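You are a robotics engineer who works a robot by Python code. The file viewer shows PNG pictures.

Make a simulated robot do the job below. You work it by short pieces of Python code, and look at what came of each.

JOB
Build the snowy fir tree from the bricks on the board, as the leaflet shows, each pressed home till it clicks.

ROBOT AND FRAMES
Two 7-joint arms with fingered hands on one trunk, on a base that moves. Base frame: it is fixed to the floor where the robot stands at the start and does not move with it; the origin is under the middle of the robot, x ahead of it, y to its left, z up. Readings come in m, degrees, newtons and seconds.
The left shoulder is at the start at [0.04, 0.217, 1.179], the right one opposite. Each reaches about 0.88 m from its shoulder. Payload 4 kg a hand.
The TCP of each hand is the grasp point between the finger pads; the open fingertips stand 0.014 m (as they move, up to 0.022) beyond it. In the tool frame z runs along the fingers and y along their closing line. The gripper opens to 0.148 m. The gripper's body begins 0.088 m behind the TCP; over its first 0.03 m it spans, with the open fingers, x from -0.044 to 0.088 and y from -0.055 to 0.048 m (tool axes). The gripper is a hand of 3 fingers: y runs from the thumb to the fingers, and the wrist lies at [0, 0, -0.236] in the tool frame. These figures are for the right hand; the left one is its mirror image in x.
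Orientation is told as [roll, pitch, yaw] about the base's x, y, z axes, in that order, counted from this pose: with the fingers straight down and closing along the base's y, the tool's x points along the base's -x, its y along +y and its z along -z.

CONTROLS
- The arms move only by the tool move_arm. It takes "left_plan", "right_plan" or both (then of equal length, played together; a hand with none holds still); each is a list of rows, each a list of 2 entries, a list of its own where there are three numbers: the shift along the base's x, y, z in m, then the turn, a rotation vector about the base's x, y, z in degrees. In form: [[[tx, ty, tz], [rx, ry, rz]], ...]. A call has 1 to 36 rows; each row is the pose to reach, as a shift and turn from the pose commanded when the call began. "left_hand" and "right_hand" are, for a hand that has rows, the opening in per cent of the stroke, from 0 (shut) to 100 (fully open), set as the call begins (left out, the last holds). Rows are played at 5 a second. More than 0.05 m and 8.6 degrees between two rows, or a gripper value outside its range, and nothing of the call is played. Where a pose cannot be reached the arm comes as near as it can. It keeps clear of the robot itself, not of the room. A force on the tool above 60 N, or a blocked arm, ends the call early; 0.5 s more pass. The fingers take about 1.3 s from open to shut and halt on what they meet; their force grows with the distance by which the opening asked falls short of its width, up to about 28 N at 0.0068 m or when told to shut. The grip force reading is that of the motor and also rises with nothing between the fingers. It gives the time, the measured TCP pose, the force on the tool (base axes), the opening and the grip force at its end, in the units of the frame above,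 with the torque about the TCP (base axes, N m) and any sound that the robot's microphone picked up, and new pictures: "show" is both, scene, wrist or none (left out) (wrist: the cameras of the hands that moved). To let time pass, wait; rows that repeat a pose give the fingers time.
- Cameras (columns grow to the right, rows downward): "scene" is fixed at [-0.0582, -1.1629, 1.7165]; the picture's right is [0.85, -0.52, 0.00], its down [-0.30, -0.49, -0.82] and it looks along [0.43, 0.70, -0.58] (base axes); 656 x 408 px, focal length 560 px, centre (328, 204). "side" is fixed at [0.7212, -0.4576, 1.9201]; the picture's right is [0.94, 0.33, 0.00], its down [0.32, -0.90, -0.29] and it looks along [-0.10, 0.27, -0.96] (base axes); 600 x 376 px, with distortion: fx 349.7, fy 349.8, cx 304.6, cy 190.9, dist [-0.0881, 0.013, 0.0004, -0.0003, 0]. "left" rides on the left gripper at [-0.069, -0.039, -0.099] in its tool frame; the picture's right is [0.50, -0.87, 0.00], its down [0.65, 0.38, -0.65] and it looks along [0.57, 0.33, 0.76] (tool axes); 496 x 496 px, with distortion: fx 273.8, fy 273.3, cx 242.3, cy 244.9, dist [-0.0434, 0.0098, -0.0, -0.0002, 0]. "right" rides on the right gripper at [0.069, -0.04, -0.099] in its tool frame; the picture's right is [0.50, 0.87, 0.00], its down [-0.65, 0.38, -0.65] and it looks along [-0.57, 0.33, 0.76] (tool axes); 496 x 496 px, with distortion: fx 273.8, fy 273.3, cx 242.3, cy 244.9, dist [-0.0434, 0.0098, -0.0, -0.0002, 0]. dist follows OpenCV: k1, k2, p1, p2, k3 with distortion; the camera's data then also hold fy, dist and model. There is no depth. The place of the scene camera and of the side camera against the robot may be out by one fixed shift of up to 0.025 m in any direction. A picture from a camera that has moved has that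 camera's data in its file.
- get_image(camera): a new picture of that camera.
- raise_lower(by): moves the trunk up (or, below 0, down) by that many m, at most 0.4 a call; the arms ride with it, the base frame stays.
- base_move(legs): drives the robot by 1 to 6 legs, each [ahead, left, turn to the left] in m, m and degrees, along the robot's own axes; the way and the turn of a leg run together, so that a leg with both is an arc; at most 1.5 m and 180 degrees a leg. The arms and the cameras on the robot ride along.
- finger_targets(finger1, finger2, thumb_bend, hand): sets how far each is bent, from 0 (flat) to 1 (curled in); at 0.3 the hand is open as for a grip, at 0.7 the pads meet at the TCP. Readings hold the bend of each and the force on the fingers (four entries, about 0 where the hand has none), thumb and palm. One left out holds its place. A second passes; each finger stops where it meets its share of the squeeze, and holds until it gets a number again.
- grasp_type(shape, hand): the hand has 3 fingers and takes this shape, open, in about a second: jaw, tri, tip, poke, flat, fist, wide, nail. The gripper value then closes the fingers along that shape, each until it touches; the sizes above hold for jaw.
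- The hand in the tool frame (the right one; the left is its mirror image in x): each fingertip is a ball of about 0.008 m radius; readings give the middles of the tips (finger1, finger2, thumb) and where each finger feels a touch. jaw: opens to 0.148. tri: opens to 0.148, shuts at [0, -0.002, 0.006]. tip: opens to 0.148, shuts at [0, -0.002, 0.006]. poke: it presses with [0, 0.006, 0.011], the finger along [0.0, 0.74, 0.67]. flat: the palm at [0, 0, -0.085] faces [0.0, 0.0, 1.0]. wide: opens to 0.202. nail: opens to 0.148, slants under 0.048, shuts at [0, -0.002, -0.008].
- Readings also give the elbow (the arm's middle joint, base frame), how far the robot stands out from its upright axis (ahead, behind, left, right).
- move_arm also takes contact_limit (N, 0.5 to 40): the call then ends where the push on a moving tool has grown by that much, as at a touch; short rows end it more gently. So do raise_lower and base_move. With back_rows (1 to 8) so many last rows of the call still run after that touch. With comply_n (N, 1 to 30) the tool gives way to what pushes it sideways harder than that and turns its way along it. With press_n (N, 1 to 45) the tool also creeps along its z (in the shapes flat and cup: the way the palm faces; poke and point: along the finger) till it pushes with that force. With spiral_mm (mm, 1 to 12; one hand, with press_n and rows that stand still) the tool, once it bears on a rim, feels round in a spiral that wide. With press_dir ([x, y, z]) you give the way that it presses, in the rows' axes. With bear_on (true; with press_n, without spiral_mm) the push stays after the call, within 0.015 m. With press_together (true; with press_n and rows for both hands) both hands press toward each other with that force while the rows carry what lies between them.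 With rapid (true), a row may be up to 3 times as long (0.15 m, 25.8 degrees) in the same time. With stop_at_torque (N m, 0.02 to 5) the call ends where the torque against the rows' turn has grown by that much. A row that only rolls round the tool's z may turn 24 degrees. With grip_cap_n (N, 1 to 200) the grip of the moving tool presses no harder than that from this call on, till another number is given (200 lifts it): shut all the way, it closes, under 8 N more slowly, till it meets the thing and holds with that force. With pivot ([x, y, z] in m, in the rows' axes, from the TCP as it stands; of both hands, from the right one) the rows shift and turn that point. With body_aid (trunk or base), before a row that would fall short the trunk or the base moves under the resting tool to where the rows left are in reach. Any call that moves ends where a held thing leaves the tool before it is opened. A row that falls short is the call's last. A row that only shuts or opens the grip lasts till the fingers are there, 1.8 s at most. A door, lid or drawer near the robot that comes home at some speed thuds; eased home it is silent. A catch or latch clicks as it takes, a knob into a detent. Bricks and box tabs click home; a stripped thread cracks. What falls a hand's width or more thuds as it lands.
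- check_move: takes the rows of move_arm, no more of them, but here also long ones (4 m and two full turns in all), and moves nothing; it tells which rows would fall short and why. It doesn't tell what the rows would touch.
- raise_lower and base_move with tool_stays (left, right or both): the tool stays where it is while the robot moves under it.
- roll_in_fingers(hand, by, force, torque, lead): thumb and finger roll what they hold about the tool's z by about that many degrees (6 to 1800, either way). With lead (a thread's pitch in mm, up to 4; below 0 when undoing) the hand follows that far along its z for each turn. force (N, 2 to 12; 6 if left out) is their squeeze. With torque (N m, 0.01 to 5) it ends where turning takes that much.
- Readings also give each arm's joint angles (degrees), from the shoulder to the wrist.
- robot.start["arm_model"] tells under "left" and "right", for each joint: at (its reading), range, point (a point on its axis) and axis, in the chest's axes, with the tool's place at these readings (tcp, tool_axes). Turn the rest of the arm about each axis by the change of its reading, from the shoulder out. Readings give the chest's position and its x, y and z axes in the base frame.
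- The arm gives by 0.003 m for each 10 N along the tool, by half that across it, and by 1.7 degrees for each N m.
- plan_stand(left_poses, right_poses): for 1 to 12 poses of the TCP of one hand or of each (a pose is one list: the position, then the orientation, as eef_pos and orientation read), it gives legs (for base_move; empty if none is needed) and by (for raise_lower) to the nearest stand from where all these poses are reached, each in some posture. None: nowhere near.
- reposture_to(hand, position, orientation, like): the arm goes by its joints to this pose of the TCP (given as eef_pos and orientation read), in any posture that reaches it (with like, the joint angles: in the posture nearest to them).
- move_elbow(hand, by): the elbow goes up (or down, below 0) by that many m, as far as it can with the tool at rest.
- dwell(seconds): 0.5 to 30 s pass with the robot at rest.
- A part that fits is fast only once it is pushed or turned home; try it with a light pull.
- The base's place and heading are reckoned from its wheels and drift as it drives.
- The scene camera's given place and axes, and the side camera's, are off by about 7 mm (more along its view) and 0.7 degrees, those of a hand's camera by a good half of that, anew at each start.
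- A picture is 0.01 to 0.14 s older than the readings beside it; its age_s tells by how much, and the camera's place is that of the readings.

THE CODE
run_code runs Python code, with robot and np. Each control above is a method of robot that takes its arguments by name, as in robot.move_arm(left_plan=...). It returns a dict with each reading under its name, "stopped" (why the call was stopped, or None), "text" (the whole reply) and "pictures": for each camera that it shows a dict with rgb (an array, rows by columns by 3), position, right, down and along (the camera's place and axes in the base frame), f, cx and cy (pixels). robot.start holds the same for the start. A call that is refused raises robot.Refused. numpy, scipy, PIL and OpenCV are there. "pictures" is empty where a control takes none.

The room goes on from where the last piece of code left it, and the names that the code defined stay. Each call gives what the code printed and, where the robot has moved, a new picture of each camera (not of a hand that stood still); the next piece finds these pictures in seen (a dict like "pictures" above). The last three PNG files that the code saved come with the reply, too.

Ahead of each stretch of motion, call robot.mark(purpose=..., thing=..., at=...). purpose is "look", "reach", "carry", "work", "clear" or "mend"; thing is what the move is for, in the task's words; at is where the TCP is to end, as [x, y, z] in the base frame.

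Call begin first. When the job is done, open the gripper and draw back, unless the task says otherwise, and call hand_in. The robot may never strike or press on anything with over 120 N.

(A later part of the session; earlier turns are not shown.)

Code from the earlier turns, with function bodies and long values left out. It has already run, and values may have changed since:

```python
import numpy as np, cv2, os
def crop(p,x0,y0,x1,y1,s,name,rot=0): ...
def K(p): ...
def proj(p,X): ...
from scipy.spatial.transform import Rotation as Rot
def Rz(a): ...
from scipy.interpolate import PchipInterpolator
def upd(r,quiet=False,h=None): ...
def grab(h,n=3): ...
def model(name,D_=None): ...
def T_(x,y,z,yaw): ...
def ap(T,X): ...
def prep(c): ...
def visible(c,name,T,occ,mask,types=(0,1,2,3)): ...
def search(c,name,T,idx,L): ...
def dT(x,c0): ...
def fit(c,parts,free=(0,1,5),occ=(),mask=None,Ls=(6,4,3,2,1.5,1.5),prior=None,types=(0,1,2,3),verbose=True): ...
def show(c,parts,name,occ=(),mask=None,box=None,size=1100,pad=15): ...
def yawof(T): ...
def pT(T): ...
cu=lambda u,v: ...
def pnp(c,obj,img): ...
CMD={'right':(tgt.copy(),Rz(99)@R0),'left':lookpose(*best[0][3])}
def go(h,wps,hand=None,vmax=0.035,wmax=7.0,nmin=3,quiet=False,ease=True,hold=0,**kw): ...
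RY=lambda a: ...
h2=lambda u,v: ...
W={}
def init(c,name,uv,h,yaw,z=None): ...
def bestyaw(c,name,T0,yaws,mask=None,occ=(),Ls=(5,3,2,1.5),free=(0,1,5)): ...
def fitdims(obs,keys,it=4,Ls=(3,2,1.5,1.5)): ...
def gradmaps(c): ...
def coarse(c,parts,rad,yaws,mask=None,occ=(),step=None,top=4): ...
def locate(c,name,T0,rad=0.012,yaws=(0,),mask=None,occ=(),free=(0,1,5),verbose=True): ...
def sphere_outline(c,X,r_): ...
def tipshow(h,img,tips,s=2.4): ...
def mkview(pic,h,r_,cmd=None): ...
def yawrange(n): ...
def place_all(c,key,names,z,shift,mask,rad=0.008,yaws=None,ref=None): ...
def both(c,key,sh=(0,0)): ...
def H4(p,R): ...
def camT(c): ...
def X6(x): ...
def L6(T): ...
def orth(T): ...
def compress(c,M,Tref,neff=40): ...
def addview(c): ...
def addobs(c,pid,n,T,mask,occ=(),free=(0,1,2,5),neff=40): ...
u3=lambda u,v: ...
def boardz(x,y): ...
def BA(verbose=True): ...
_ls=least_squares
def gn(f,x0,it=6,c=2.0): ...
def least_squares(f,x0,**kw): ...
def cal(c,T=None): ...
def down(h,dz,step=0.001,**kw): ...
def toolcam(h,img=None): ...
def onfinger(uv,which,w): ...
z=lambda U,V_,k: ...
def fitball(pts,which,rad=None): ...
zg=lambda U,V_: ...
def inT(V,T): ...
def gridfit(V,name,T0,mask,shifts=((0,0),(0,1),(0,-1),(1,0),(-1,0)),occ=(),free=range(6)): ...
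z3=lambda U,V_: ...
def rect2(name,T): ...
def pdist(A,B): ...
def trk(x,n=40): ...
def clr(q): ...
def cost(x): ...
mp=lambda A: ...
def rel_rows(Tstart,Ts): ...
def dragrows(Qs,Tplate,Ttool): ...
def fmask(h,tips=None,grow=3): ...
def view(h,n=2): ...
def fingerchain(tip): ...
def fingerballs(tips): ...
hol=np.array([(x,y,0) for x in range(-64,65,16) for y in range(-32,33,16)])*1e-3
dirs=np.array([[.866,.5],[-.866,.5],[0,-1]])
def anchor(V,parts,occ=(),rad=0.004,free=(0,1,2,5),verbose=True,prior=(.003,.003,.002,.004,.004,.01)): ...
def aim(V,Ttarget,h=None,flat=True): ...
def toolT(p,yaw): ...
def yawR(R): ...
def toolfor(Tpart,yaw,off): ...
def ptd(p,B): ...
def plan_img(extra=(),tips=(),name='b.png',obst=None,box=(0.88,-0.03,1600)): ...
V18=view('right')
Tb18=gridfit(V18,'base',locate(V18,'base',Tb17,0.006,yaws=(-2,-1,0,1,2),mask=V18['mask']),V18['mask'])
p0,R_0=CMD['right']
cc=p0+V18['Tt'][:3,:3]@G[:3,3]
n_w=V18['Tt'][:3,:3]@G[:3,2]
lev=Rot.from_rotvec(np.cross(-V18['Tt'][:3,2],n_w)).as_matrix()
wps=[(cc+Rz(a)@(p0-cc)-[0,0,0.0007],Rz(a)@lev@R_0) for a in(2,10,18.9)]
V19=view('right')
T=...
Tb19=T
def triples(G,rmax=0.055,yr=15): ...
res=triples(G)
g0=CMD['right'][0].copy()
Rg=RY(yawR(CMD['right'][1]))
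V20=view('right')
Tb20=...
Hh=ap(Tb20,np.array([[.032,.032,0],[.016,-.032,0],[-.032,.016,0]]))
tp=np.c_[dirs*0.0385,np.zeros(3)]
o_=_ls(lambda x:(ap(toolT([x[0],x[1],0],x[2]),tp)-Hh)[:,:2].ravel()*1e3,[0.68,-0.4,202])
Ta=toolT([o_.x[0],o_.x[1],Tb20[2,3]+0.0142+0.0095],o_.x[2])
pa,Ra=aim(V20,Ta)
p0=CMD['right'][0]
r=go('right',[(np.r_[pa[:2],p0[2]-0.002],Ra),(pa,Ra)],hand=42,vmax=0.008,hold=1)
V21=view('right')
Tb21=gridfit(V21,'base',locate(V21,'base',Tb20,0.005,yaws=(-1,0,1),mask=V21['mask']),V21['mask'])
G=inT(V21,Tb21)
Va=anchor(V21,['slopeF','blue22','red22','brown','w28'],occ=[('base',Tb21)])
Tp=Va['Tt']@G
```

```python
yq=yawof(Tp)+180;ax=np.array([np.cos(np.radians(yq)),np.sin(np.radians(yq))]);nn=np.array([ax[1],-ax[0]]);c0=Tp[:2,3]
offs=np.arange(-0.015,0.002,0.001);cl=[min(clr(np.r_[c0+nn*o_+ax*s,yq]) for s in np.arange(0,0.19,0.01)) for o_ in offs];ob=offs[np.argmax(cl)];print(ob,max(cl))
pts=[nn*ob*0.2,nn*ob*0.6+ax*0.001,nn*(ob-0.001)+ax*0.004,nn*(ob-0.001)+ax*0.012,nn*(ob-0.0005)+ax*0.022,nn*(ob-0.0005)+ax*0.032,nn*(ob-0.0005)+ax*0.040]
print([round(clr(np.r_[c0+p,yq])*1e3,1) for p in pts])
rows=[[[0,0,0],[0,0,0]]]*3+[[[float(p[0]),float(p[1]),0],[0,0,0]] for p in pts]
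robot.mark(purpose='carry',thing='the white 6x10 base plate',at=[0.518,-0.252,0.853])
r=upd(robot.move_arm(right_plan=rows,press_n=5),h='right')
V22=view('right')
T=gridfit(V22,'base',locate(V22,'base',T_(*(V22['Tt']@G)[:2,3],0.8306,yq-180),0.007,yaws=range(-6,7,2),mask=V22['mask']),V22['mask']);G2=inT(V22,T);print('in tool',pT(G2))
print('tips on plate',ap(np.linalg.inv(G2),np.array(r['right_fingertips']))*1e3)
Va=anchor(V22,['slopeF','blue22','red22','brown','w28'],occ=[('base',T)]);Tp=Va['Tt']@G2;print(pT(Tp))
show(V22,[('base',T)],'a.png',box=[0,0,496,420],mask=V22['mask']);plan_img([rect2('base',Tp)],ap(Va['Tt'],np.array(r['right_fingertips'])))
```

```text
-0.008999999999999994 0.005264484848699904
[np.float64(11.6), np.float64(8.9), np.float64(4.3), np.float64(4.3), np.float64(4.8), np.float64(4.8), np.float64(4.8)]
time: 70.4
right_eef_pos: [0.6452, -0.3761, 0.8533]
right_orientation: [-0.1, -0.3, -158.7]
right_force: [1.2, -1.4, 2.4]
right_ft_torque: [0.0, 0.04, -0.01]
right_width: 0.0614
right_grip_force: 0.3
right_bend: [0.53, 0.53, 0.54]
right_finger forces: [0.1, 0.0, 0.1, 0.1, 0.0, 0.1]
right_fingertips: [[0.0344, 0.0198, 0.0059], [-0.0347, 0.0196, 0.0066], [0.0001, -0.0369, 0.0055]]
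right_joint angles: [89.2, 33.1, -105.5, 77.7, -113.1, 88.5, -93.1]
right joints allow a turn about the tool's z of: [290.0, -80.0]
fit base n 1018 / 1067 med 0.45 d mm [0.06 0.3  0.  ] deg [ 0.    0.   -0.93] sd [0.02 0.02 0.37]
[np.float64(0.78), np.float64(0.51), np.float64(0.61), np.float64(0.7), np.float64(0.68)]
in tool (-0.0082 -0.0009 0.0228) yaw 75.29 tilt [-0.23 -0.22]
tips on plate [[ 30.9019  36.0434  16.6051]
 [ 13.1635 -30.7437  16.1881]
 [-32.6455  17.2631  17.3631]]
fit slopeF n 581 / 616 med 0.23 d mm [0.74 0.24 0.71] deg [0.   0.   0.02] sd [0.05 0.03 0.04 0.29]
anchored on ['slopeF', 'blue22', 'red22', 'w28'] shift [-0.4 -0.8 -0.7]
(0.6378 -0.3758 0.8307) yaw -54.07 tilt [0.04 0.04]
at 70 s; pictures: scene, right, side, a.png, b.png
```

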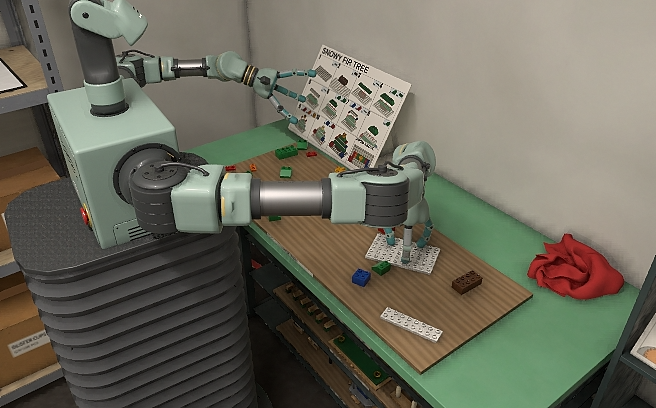

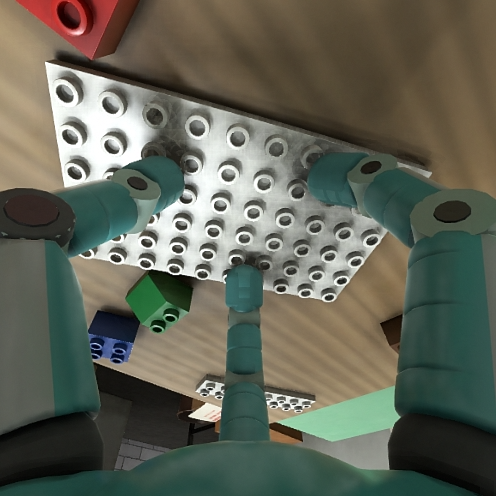

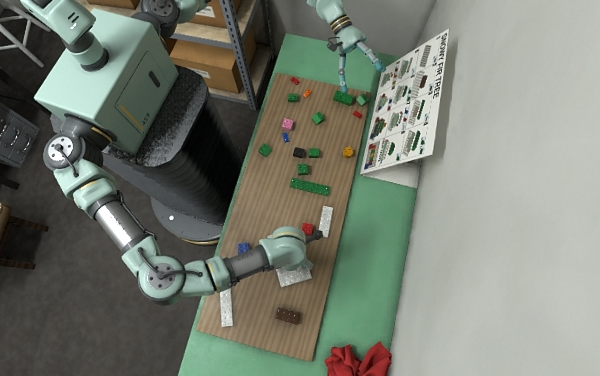

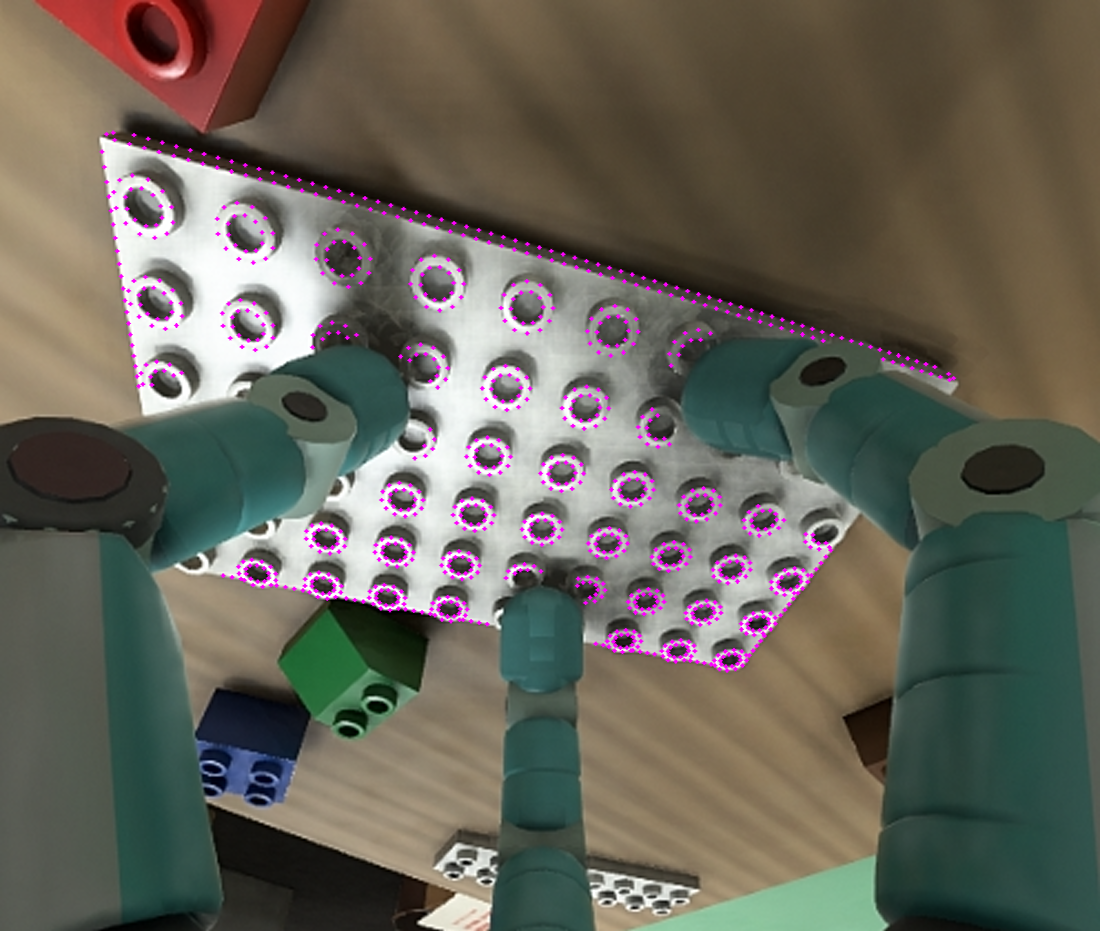

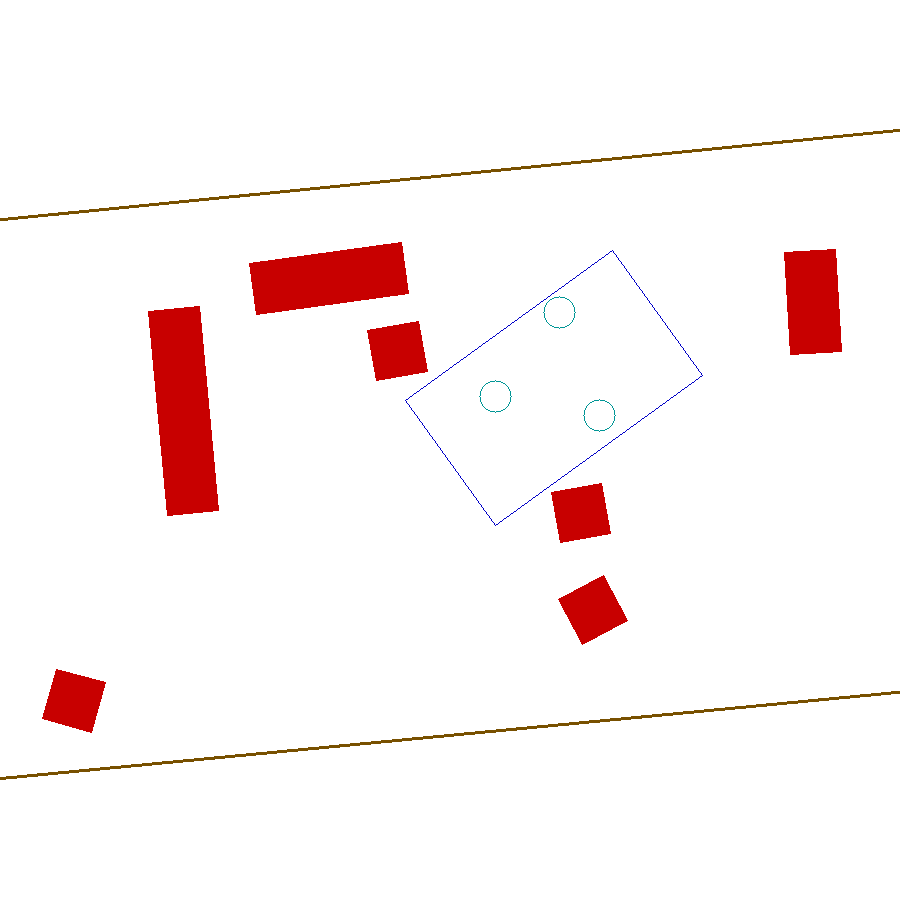

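```python
yq=yawof(Tp)+180;ax=np.array([np.cos(np.radians(yq)),np.sin(np.radians(yq))]);nn=np.array([ax[1],-ax[0]]);c0=Tp[:2,3]
cl=[min(clr(np.r_[c0+nn*o_+ax*s,yq]) for s in np.arange(0,0.13,0.01)) for o_ in np.arange(-0.004,0.005,0.001)];ob=np.arange(-0.004,0.005,0.001)[np.argmax(cl)];print(ob,max(cl))
wp=np.array([[0,0],nn*ob+ax*0.03,nn*ob+ax*0.08,nn*ob+ax*0.118,nn*(-0.009)+ax*0.150,np.array([0.513,-0.241])-c0]);s=np.r_[0,np.cumsum(np.linalg.norm(np.diff(wp,axis=0),axis=1))]
v=np.minimum(1,np.minimum(np.arange(17)+.5,16.5-np.arange(17))/2.5);pts=PchipInterpolator(s,wp)(np.cumsum(v)/v.sum()*s[-1])
print([round(clr(np.r_[c0+p,yq])*1e3) for p in pts])
rows=[[[0,0,0],[0,0,0]]]+[[[float(p[0]),float(p[1]),0],[0,0,0]] for p in pts]
r=upd(robot.move_arm(right_plan=rows,press_n=5),h='right')
V23=view('right')
T=gridfit(V23,'base',locate(V23,'base',T_(*(V23['Tt']@G2)[:2,3],0.8306,yq-180),0.007,yaws=range(-6,7,2),mask=V23['mask']),V23['mask']);G2=inT(V23,T);print(pT(T),'in tool',pT(G2));Tb23=T
show(V23,[('base',T)],'a.png',box=[0,0,496,420],mask=V23['mask']);
```

```text
0.001 0.0048293547276650455
[4, 4, 5, 5, 5, 5, 5, 5, 5, 5, 6, 11, 19, 26, 31, 34, 35]
time: 74.5
right_eef_pos: [0.5211, -0.2397, 0.8543]
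right_orientation: [-0.1, -0.3, -158.6]
right_force: [1.9, -0.1, 4.0]
right_ft_torque: [-0.06, 0.0, -0.02]
right_width: 0.062
right_grip_force: 0.0
right_bend: [0.53, 0.53, 0.54]
right_finger forces: [0.5, 0.3, 0.0, 0.0, 0.4, 0.0]
right_fingertips: [[0.0344, 0.0198, 0.0059], [-0.0327, 0.0199, 0.006], [0.0004, -0.0379, 0.006]]
right_touch: [[0.0351, 0.0206, 0.0145], [-0.0392, 0.018, 0.0119], [0.0039, -0.0429, 0.0118]]
right_joint angles: [88.2, 26.5, -104.0, 107.1, -123.0, 91.0, -57.0]
right joints allow a turn about the tool's z of: [260.0, -120.0]
fit base n 1009 / 1073 med 0.30 d mm [ 0.19 -0.23  0.  ] deg [0.   0.   0.79] sd [0.02 0.02 0.31]
[np.float64(0.76), np.float64(0.49), np.float64(0.58), np.float64(0.68), np.float64(0.67)]
(0.5136 -0.2382 0.8310) yaw -53.26 tilt [-0.01  0.02] in tool (-0.0077 -0.0014 0.0228) yaw 74.63 tilt [-0.27 -0.22]
at 75 s; pictures: scene, right, side, a.png
```

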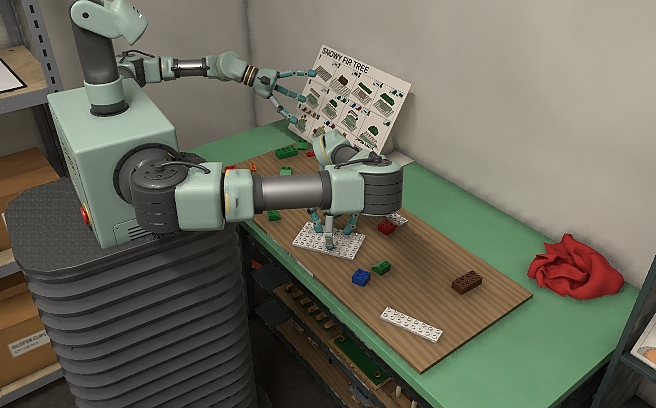

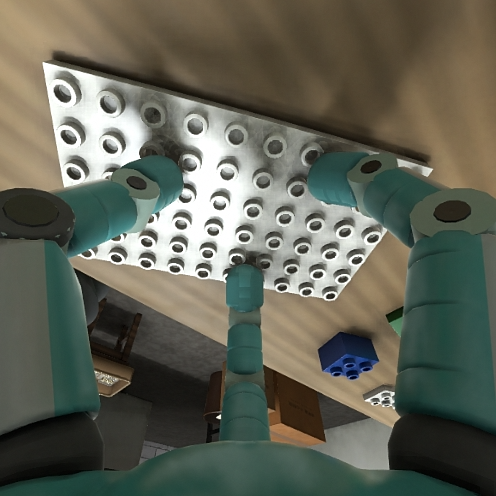

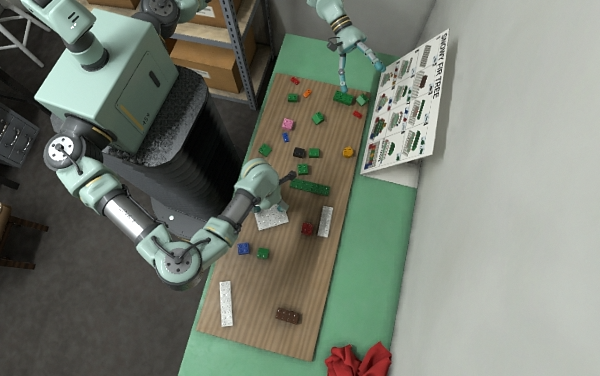

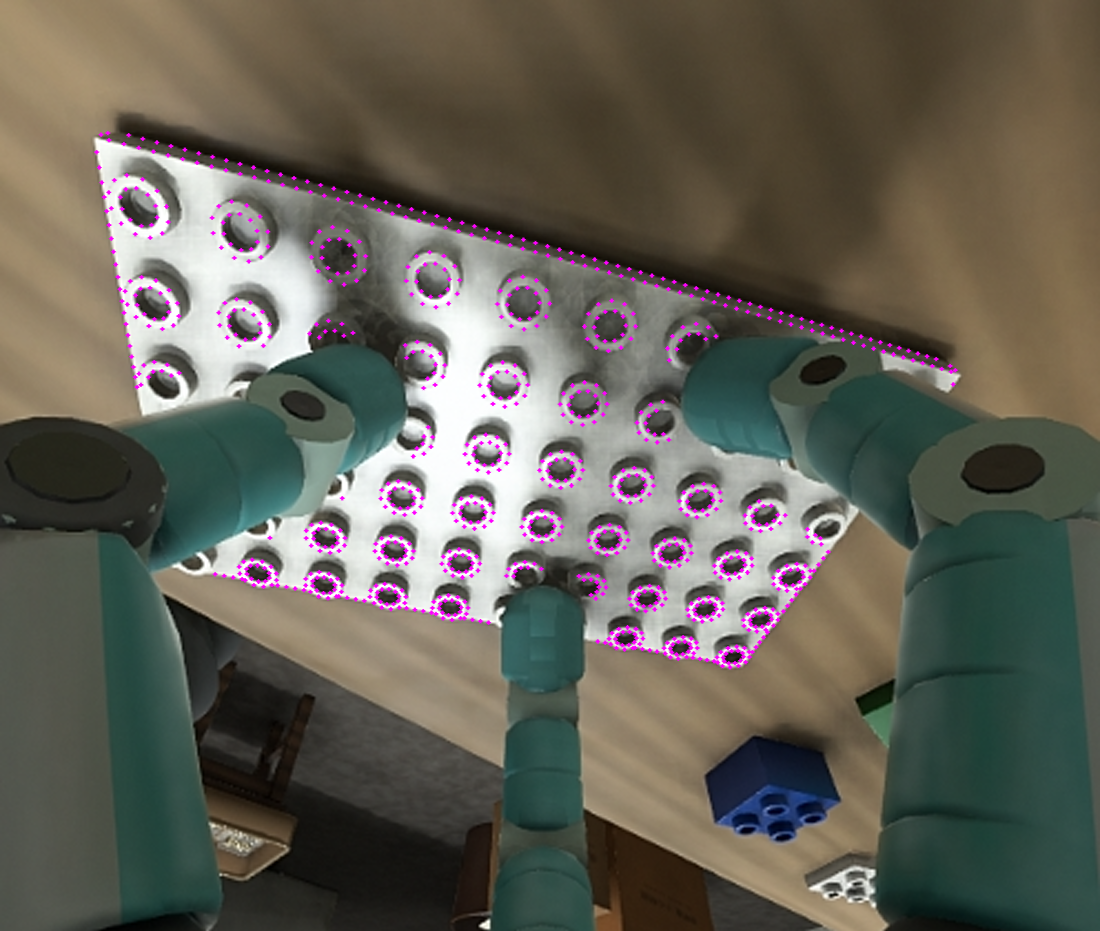

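```python
def sync(V): CMD[V['hand']]=(V['Tt'][:3,3].copy(),V['Tt'][:3,:3].copy())
def unwrap(a,ref): return a+360*round((ref-a)/360)
YAW={'right':201.4,'left':0}
def travel(h,pt,yaw,zc,hand=None,up=None,via=(),vmax=0.035,**kw):
    """up, across at the height zc while turning, and down to pt"""
    p0,R_0=CMD[h];y0=unwrap(yawR(R_0),YAW[h]);pt=np.array(pt,float);d=pt[:2]-p0[:2];L=np.linalg.norm(d);wps=[]
    e=min(0.22,0.035/max(L,1e-3))
    if zc-p0[2]>0.008:
        wps.append((np.r_[p0[:2],p0[2]+(up or 0.55*(zc-p0[2]))],RY(y0)));wps.append((np.r_[p0[:2]+d*e,zc],RY(y0+(yaw-y0)*0.12)))
    for k,v in enumerate(via): wps.append((np.array(v,float),RY(y0+(yaw-y0)*(k+1)/(len(via)+1))))
    if not via and abs(yaw-y0)>120: wps.append((np.r_[p0[:2]+d*0.5,zc],RY((yaw+y0)/2)))
    if zc-pt[2]>0.008:
        wps.append((np.r_[pt[:2]-d*e,zc],RY(y0+(yaw-y0)*0.93)));wps.append((np.r_[pt[:2],pt[2]+0.45*(zc-pt[2])],RY(yaw)))
    wps.append((pt,RY(yaw)));YAW[h]=yaw
    return go(h,wps,hand=hand,vmax=vmax,**kw)
SITE=T_(0.5126,-0.2382,0.8305,-53.26)
sync(V23);CMD['right']=(CMD['right'][0]-[0,0,0.001],CMD['right'][1])
Tg=toolfor(W['brown'],183.2,[0,-0.0083,0.0212]);print(Tg[:3,3])
robot.mark(purpose='reach',thing='the brown 2x4 brick',at=list(Tg[:3,3]))
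r=travel('right',Tg[:3,3]+[0,0,0.024],183.2,0.90)
V=view('right');sync(V)
T=locate(V,'brown',W['brown'],0.006,yaws=(-2,0,2),mask=V['mask'],free=(0,1,2,5));print(pT(T),'in tool',pT(inT(V,T)))
show(V,[('brown',T)],'a.png',mask=V['mask'],pad=30);
```

```text
[ 0.692  -0.5463  0.8521]
time: 77.8
right_eef_pos: [0.6902, -0.5517, 0.8763]
right_orientation: [-0.2, 0.1, -176.7]
right_force: [1.1, 0.1, 0.1]
right_ft_torque: [-0.03, 0.02, -0.04]
right_width: 0.0624
right_grip_force: 0.0
right_bend: [0.53, 0.53, 0.53]
right_finger forces: [0.0, 0.0, 0.0, 0.0, 0.0, 0.1]
right_fingertips: [[0.0344, 0.0198, 0.0059], [-0.0335, 0.0195, 0.0063], [-0.0002, -0.0385, 0.0058]]
right_joint angles: [90.1, 38.2, -107.0, 49.2, -105.9, 91.8, -111.0]
right joints allow a turn about the tool's z of: [290.0, -60.0]
fit brown n 278 / 303 med 0.40 d mm [-0.13  0.06 -0.81] deg [ 0.    0.   -0.01] sd [0.08 0.06 0.18 1.98]
(0.6928 -0.5380 0.8301) yaw 3.20 tilt [-0.08  0.08] in tool (0.0003 -0.0108 0.0461) yaw 0.07 tilt [-0.03 -0.39]
at 78 s; pictures: scene, right, side, a.png
```

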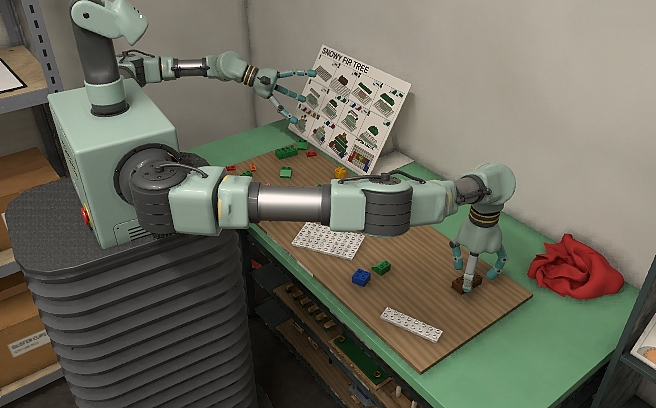

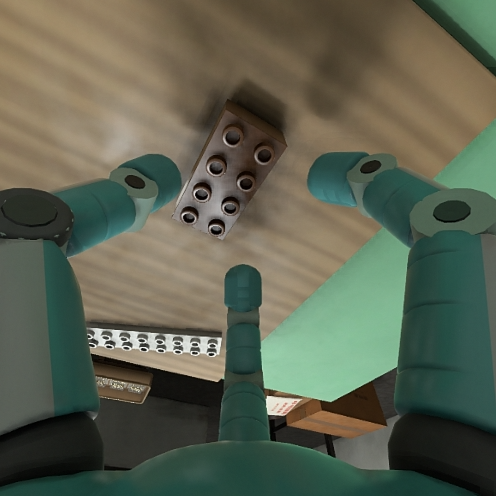

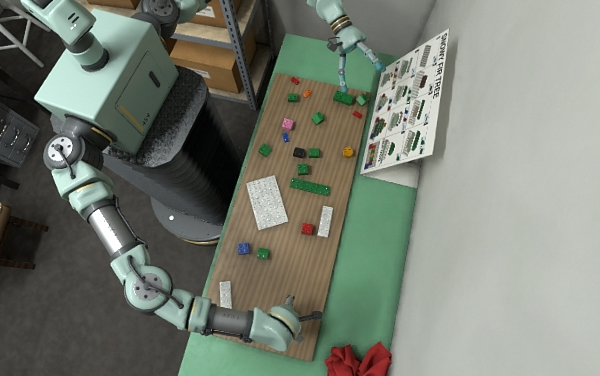

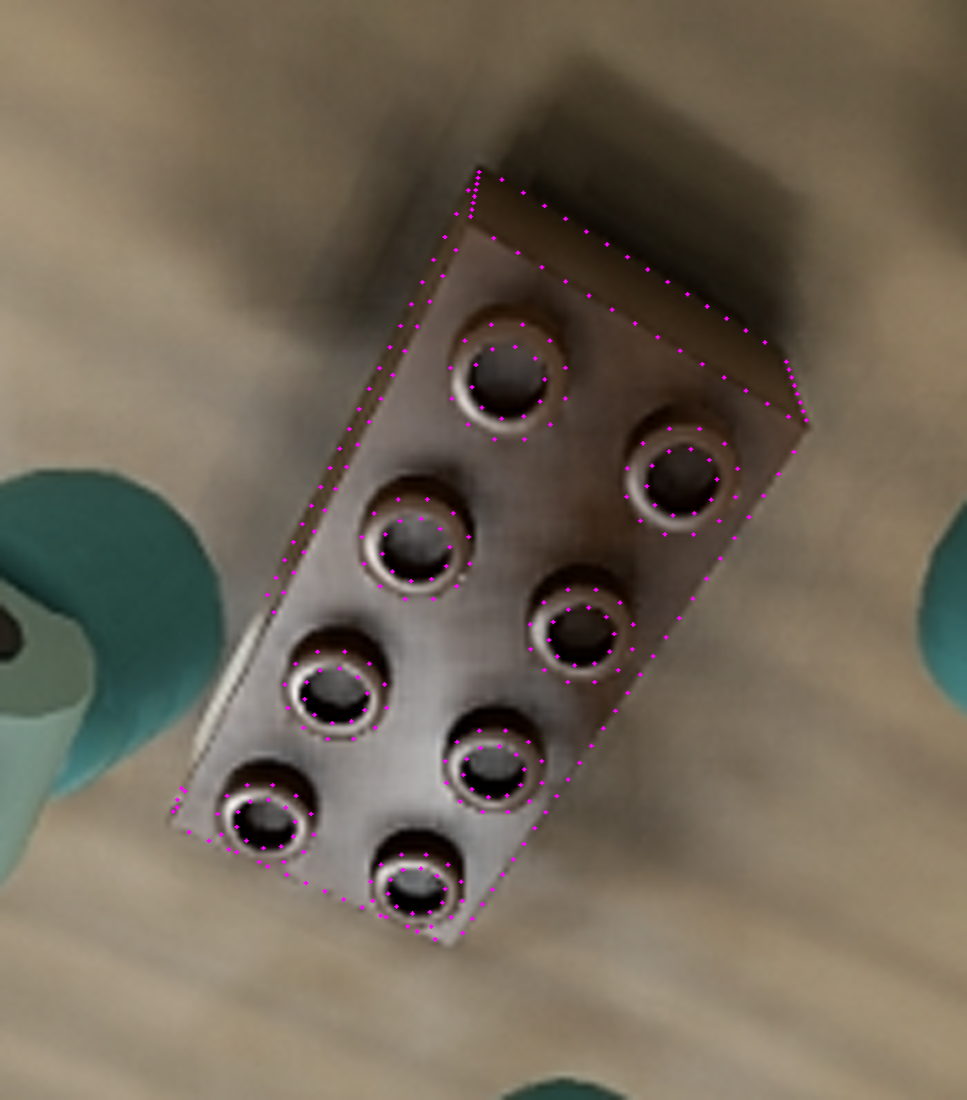

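```python
Tg=toolfor(T,yawof(T)+180,[0,-0.0083,0.0202])
r=go('right',[(Tg[:3,3]+[0,0,0.014],Tg[:3,:3]),(Tg[:3,3],Tg[:3,:3])],vmax=0.01,quiet=True)
r=upd(robot.move_arm(right_plan=[[[0,0,0],[0,0,0]]],right_hand=20),h='right')
V=view('right')
T=locate(V,'brown',T,0.006,yaws=(-4,-2,0,2,4),mask=V['mask'],free=(0,1,2,5));G=inT(V,T);print(pT(T),'in tool',pT(G))
print('tips on part',ap(np.linalg.inv(G),np.array(r['right_fingertips']))*1e3)
show(V,[('brown',T)],'a.png',mask=V['mask'],pad=50);
```

```text
time: 80.3
right_eef_pos: [0.6914, -0.5477, 0.8495]
right_orientation: [0.3, -0.1, -176.6]
right_force: [1.1, -1.0, 1.8]
right_mean force: [-0.16, -0.05, 2.2]
right_ft_torque: [0.03, 0.03, 0.02]
right_width: 0.0318
right_grip_force: 16.1
right_bend: [0.73, 0.73, 0.61]
right_finger forces: [0.0, 0.0, 0.0, 0.0, 0.1, 0.1]
right_fingertips: [[0.0038, 0.0088, -0.004], [-0.0036, 0.0087, -0.0035], [0.0007, -0.0257, 0.0061]]
right_joint angles: [87.1, 36.9, -106.4, 47.5, -105.7, 89.2, -110.2]
right joints allow a turn about the tool's z of: [290.0, -60.0]
fit brown n 111 / 224 med 0.66 d mm [-0.77  0.02 -0.44] deg [ 0.    0.   -0.15] sd [0.16 0.09 0.28 2.28]
(0.6924 -0.5377 0.8296) yaw 3.05 tilt [-0.08  0.08] in tool (-0.0019 -0.0082 0.0193) yaw 0.24 tilt [-0.16  0.1 ]
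tips on part [[  5.8542 -16.8982  23.2817]
 [ -1.5475 -16.8303  22.8017]
 [  2.5811  17.5709  13.1308]]
at 80 s; pictures: scene, right, side, a.png
```

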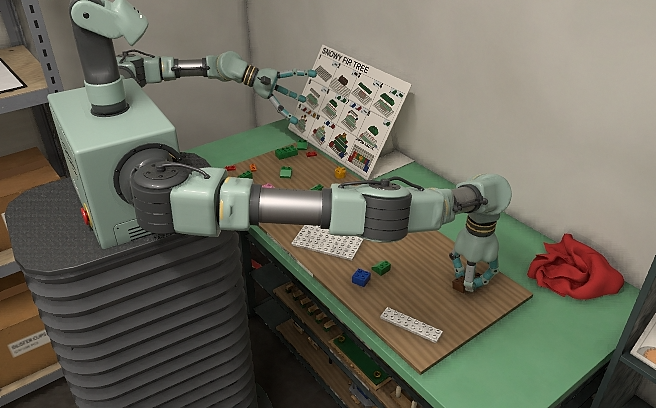

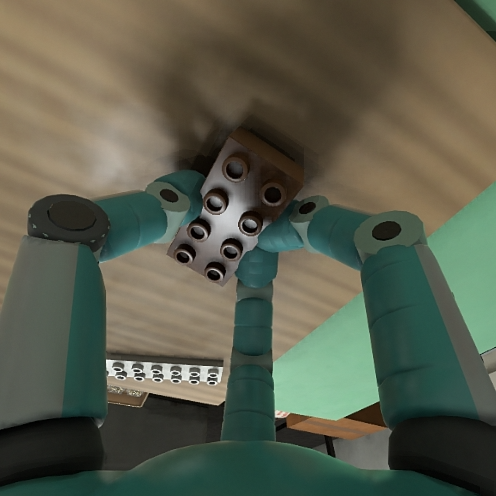

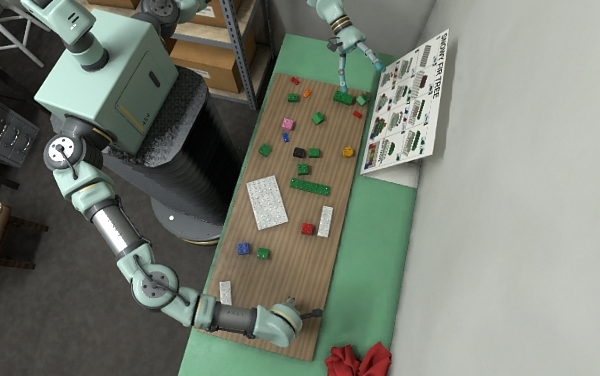

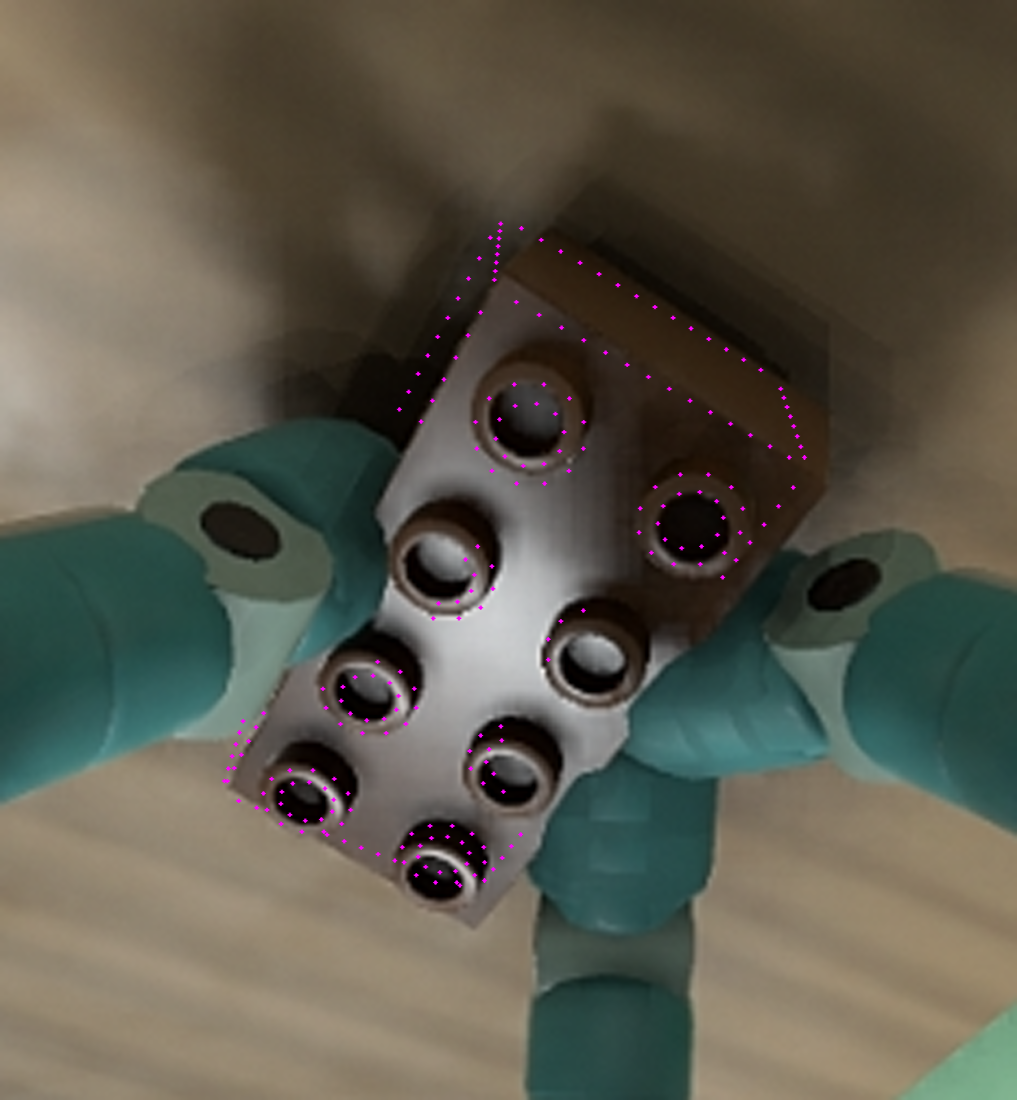

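```python
Vb=view('right')
s_=1100/max(1,1)
# stud centres read from the overlay
idx=visible(V,'brown',T,[('brown',T)],V['mask']);uv=proj(V,ap(T,model('brown')['pts'][idx]));x0,y0=int(uv[:,0].min())-50,int(uv[:,1].min())-50;sc=1100/max(int(uv[:,0].max())+50-x0,int(uv[:,1].max())+50-y0)
pp=np.array([(527,420),(694,528),(440,568),(596,660),(366,692),(510,775),(305,797),(438,874)]);img=(pp+.5)/sc-.5+[x0,y0]
obj=np.array([(x,y,0.0231) for x in(.024,.008,-.008,-.024) for y in(.008,-.008)])
k,d=K(Vb);n_,rv,tv,er=cv2.solvePnPGeneric(obj,img,k,d,flags=cv2.SOLVEPNP_IPPE)
for a,b,e in zip(rv,tv,er):
    Tq=camT(Vb)@H4(b[:,0],cv2.Rodrigues(a)[0]);print(e,pT(Tq))
Tq=camT(Vb)@H4(tv[0][:,0],cv2.Rodrigues(rv[0])[0])
Dm,M=fit(Vb,[('brown',Tq)],free=range(6),Ls=(3,2,1.5,1.5));Tq=Dm@Tq;G=inT(Vb,Tq);print(pT(Tq),'in tool',pT(G))
print('tips on part',ap(np.linalg.inv(G),np.array(r['right_fingertips']))*1e3)
print(robot.check_move(right_plan=[[[0,0,0],[0,0,0]]])['text'])
show(Vb,[('brown',Tq)],'a.png',pad=60);
im=np.mean([robot.get_image(camera='scene')['pictures']['scene']['rgb'] for i in range(4)],0).astype(np.uint8);crop(im,435,230,515,310,12,'b.png')
```

```text
[0.1869] (0.6949 -0.5412 0.8338) yaw 3.56 tilt [-1.45 12.16]
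[4.8329] (0.6777 -0.5410 0.8506) yaw -33.33 tilt [52.37 13.86]
fit brown n 226 / 285 med 0.37 d mm [-0.37 -0.09  0.57] deg [-0.92  0.65 -0.31] sd [0.12 0.11 0.14 5.21 2.86 1.76]
(0.6945 -0.5413 0.8344) yaw 3.25 tilt [-0.75 13.06] in tool (0.0000 -0.0044 0.0145) yaw 0.04 tilt [ -0.08 -12.9 ]
tips on part [[  3.8129 -17.0258  15.09  ]
 [ -3.5879 -16.8234  14.6352]
 [  0.6735  18.8592  13.0212]]
every row is in reach
right fingertips at the last pose, as now bent (base frame): [[0.696, -0.555, 0.853], [0.688, -0.556, 0.852], [0.69, -0.522, 0.843]]
at 80 s; pictures: scene, side, a.png, b.png
```

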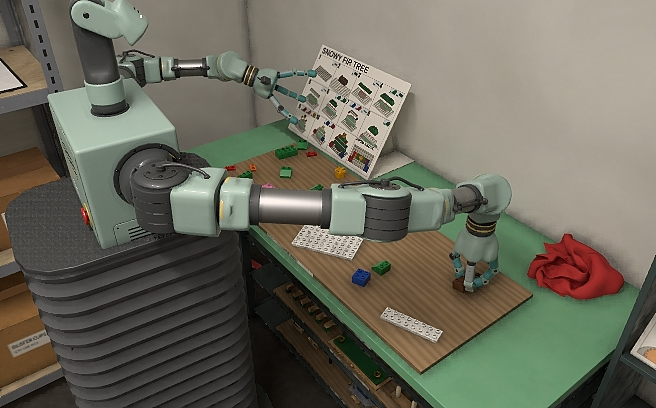

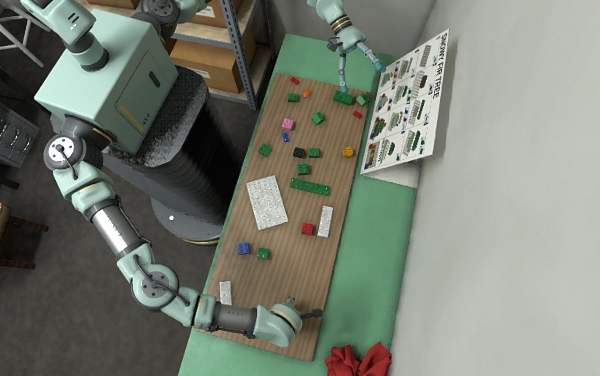

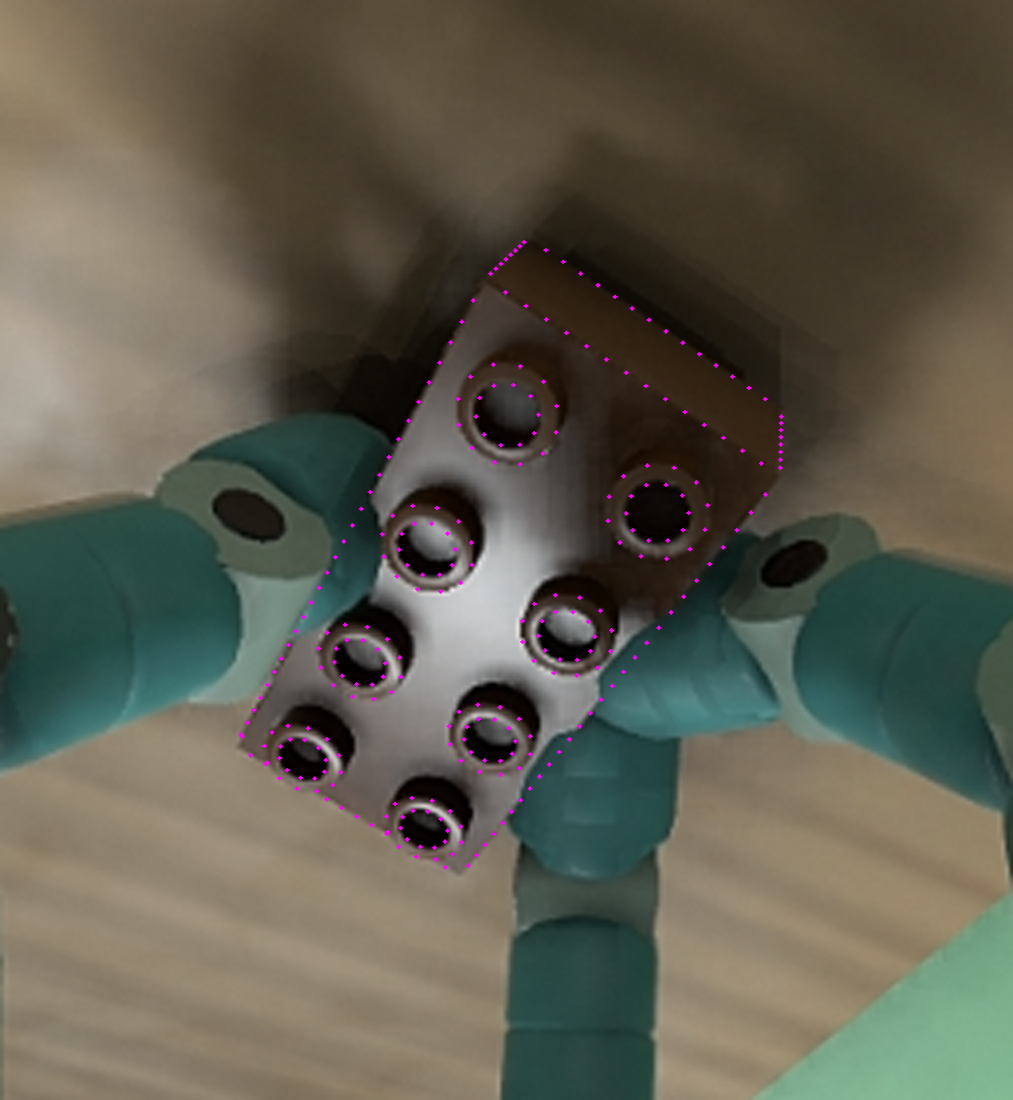

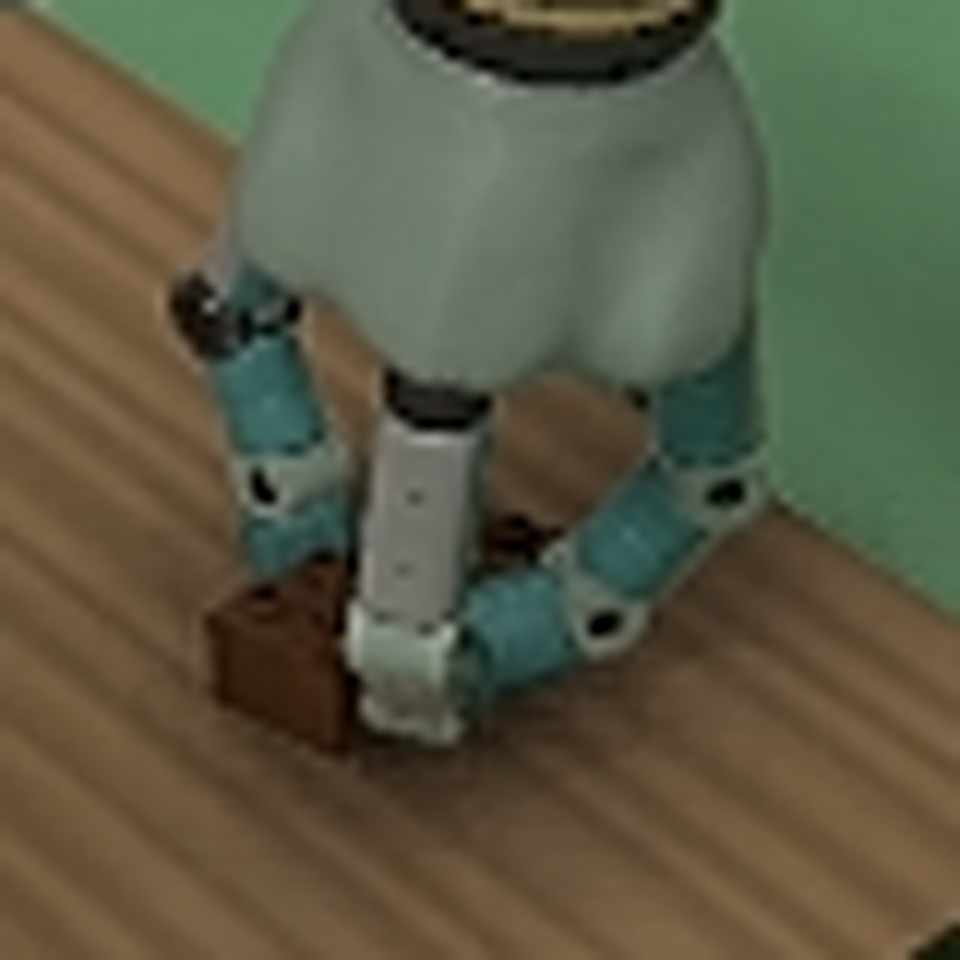

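```python
robot.mark(purpose='mend',thing='the grip on the brown 2x4 brick',at=list(CMD['right'][0]))
r=upd(robot.move_arm(right_plan=[[[0,0,0],[0,0,0]]],right_hand=42),h='right')
V=view('right')
T=locate(V,'brown',T_(0.693,-0.539,0.8302,3.2),0.008,yaws=range(-6,7,2),mask=V['mask'],free=(0,1,2,5));G=inT(V,T);print(pT(T),'in tool',pT(G))
show(V,[('brown',T)],'a.png',mask=V['mask'],pad=50);
```

```text
time: 81.8
right_eef_pos: [0.6914, -0.5475, 0.8492]
right_orientation: [0.4, -0.1, -176.6]
right_force: [-0.3, 0.7, 0.6]
right_mean force: [-0.58, -0.1, 2.25]
right_ft_torque: [0.04, 0.0, -0.02]
right_width: 0.0624
right_grip_force: 0.2
right_bend: [0.53, 0.53, 0.53]
right_finger forces: [0.0, 0.0, 0.1, 0.0, 0.0, 0.1]
right_fingertips: [[0.0343, 0.0194, 0.006], [-0.034, 0.0191, 0.0055], [0.0008, -0.0387, 0.006]]
right_joint angles: [87.1, 36.9, -106.5, 47.4, -105.7, 89.3, -110.2]
right joints allow a turn about the tool's z of: [290.0, -60.0]
fit brown n 247 / 290 med 0.34 d mm [0.51 0.25 0.73] deg [ 0.    0.   -0.17] sd [0.1  0.06 0.15 1.49]
(0.6946 -0.5397 0.8309) yaw 3.03 tilt [0. 0.] in tool (0.0002 -0.0058 0.0177) yaw 0.26 tilt [-0.13  0.22]
at 82 s; pictures: scene, right, side, a.png
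```

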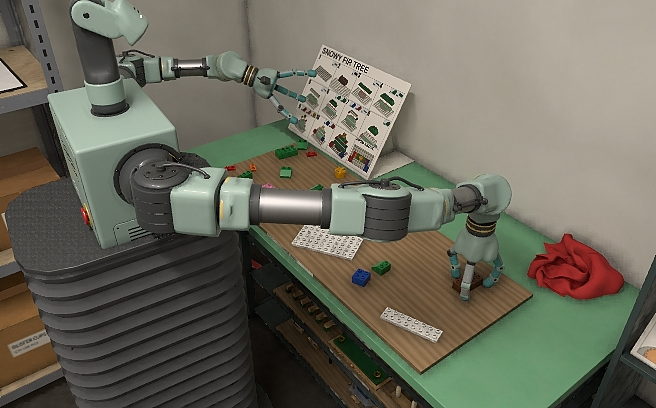

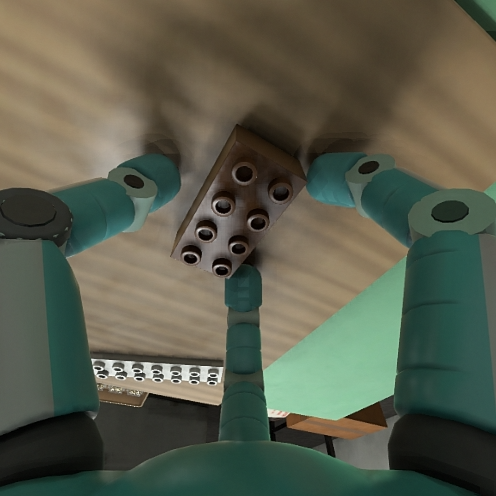

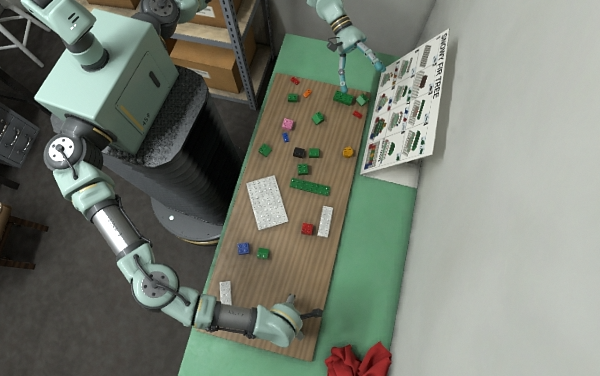

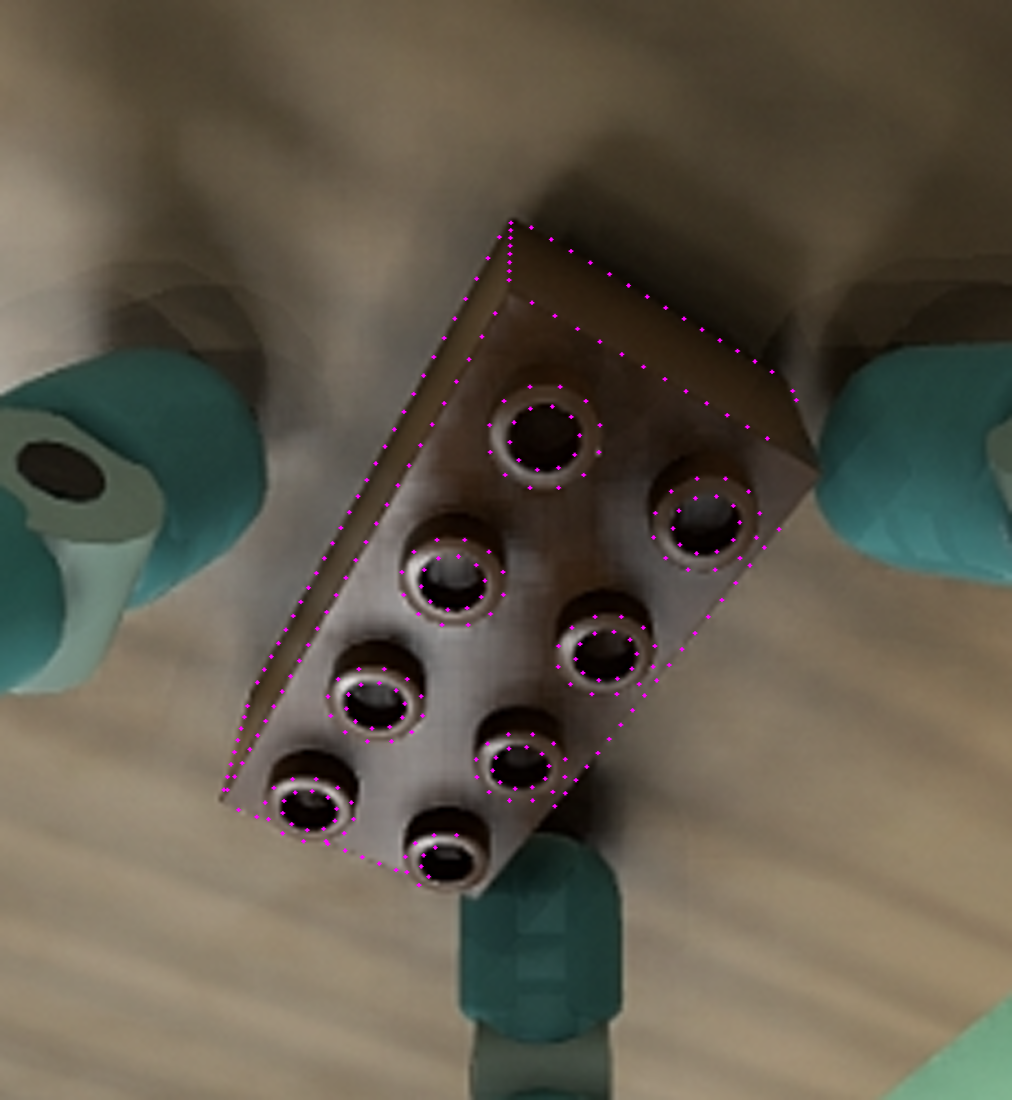

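```python
sync(V);g=CMD['right'][0]+V['Tt'][:3,:3]@np.array([0,0.002,-0.002])
robot.mark(purpose='reach',thing='the brown 2x4 brick',at=list(g))
r=go('right',[(g,CMD['right'][1])],nmin=1,ease=False,quiet=True)
r=upd(robot.finger_targets(finger1=0.60,finger2=0.60,thumb_bend=0.63,hand='right'),h='right')
def held(V,name,T0,rad=0.003,yaws=(-3,0,3),occ=(),prior=(.01,.01,.004,.1,.1,.2)):
    Dm,s=coarse(V,[(name,T0)],rad,yaws,V['mask'],occ);T=Dm@T0
    Dm,M=fit(V,[(name,T)],mask=V['mask'],occ=occ,free=range(6),Ls=(3,2,1.5,1.5),prior=prior);T=Dm@T;G=inT(V,T)
    print(name,pT(T),'| in tool',pT(G));print('tips on part',(ap(np.linalg.inv(G),np.array(V['r'][V['hand']+'_fingertips']))*1e3).round(1).tolist());return T,G
V=view('right');T,G=held(V,'brown',T,0.005)
show(V,[('brown',T)],'a.png',mask=V['mask'],pad=50);
```

```text
time: 84.8
right_eef_pos: [0.6927, -0.549, 0.8504]
right_orientation: [0.4, -0.1, -176.6]
right_force: [1.0, 0.7, -0.3]
right_mean force: [0.11, 0.31, 1.82]
right_ft_torque: [-0.03, -0.01, 0.0]
right_width: 0.031
right_grip_force: 2.4
right_bend: [0.59, 0.59, 0.62]
right_finger forces: [1.0, 1.0, 0.0, 0.1, 1.8, 0.0]
right_fingertips: [[0.0227, 0.016, 0.0067], [-0.0232, 0.0154, 0.0064], [-0.0001, -0.0243, 0.0074]]
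right_touch: [[0.0238, 0.0106, 0.012], [-0.0245, 0.0109, 0.0126], [-0.0001, -0.0214, 0.0082]]
right_joint angles: [87.3, 37.0, -106.5, 47.6, -105.8, 89.4, -110.2]
fit brown n 172 / 205 med 0.33 d mm [0.65 0.99 0.99] deg [1.81 0.11 0.37] sd [0.17 0.12 0.2  4.49 3.79 2.08]
brown (0.6924 -0.5424 0.8319) yaw 3.40 tilt [ 0.11 -1.81] | in tool (0.0000 -0.0044 0.0194) yaw -0.06 tilt [-0.17  2.09]
tips on part [[22.7, -20.0, 13.4], [-23.2, -19.3, 13.8], [-0.0, 20.3, 11.3]]
at 85 s; pictures: scene, right, side, a.png
```

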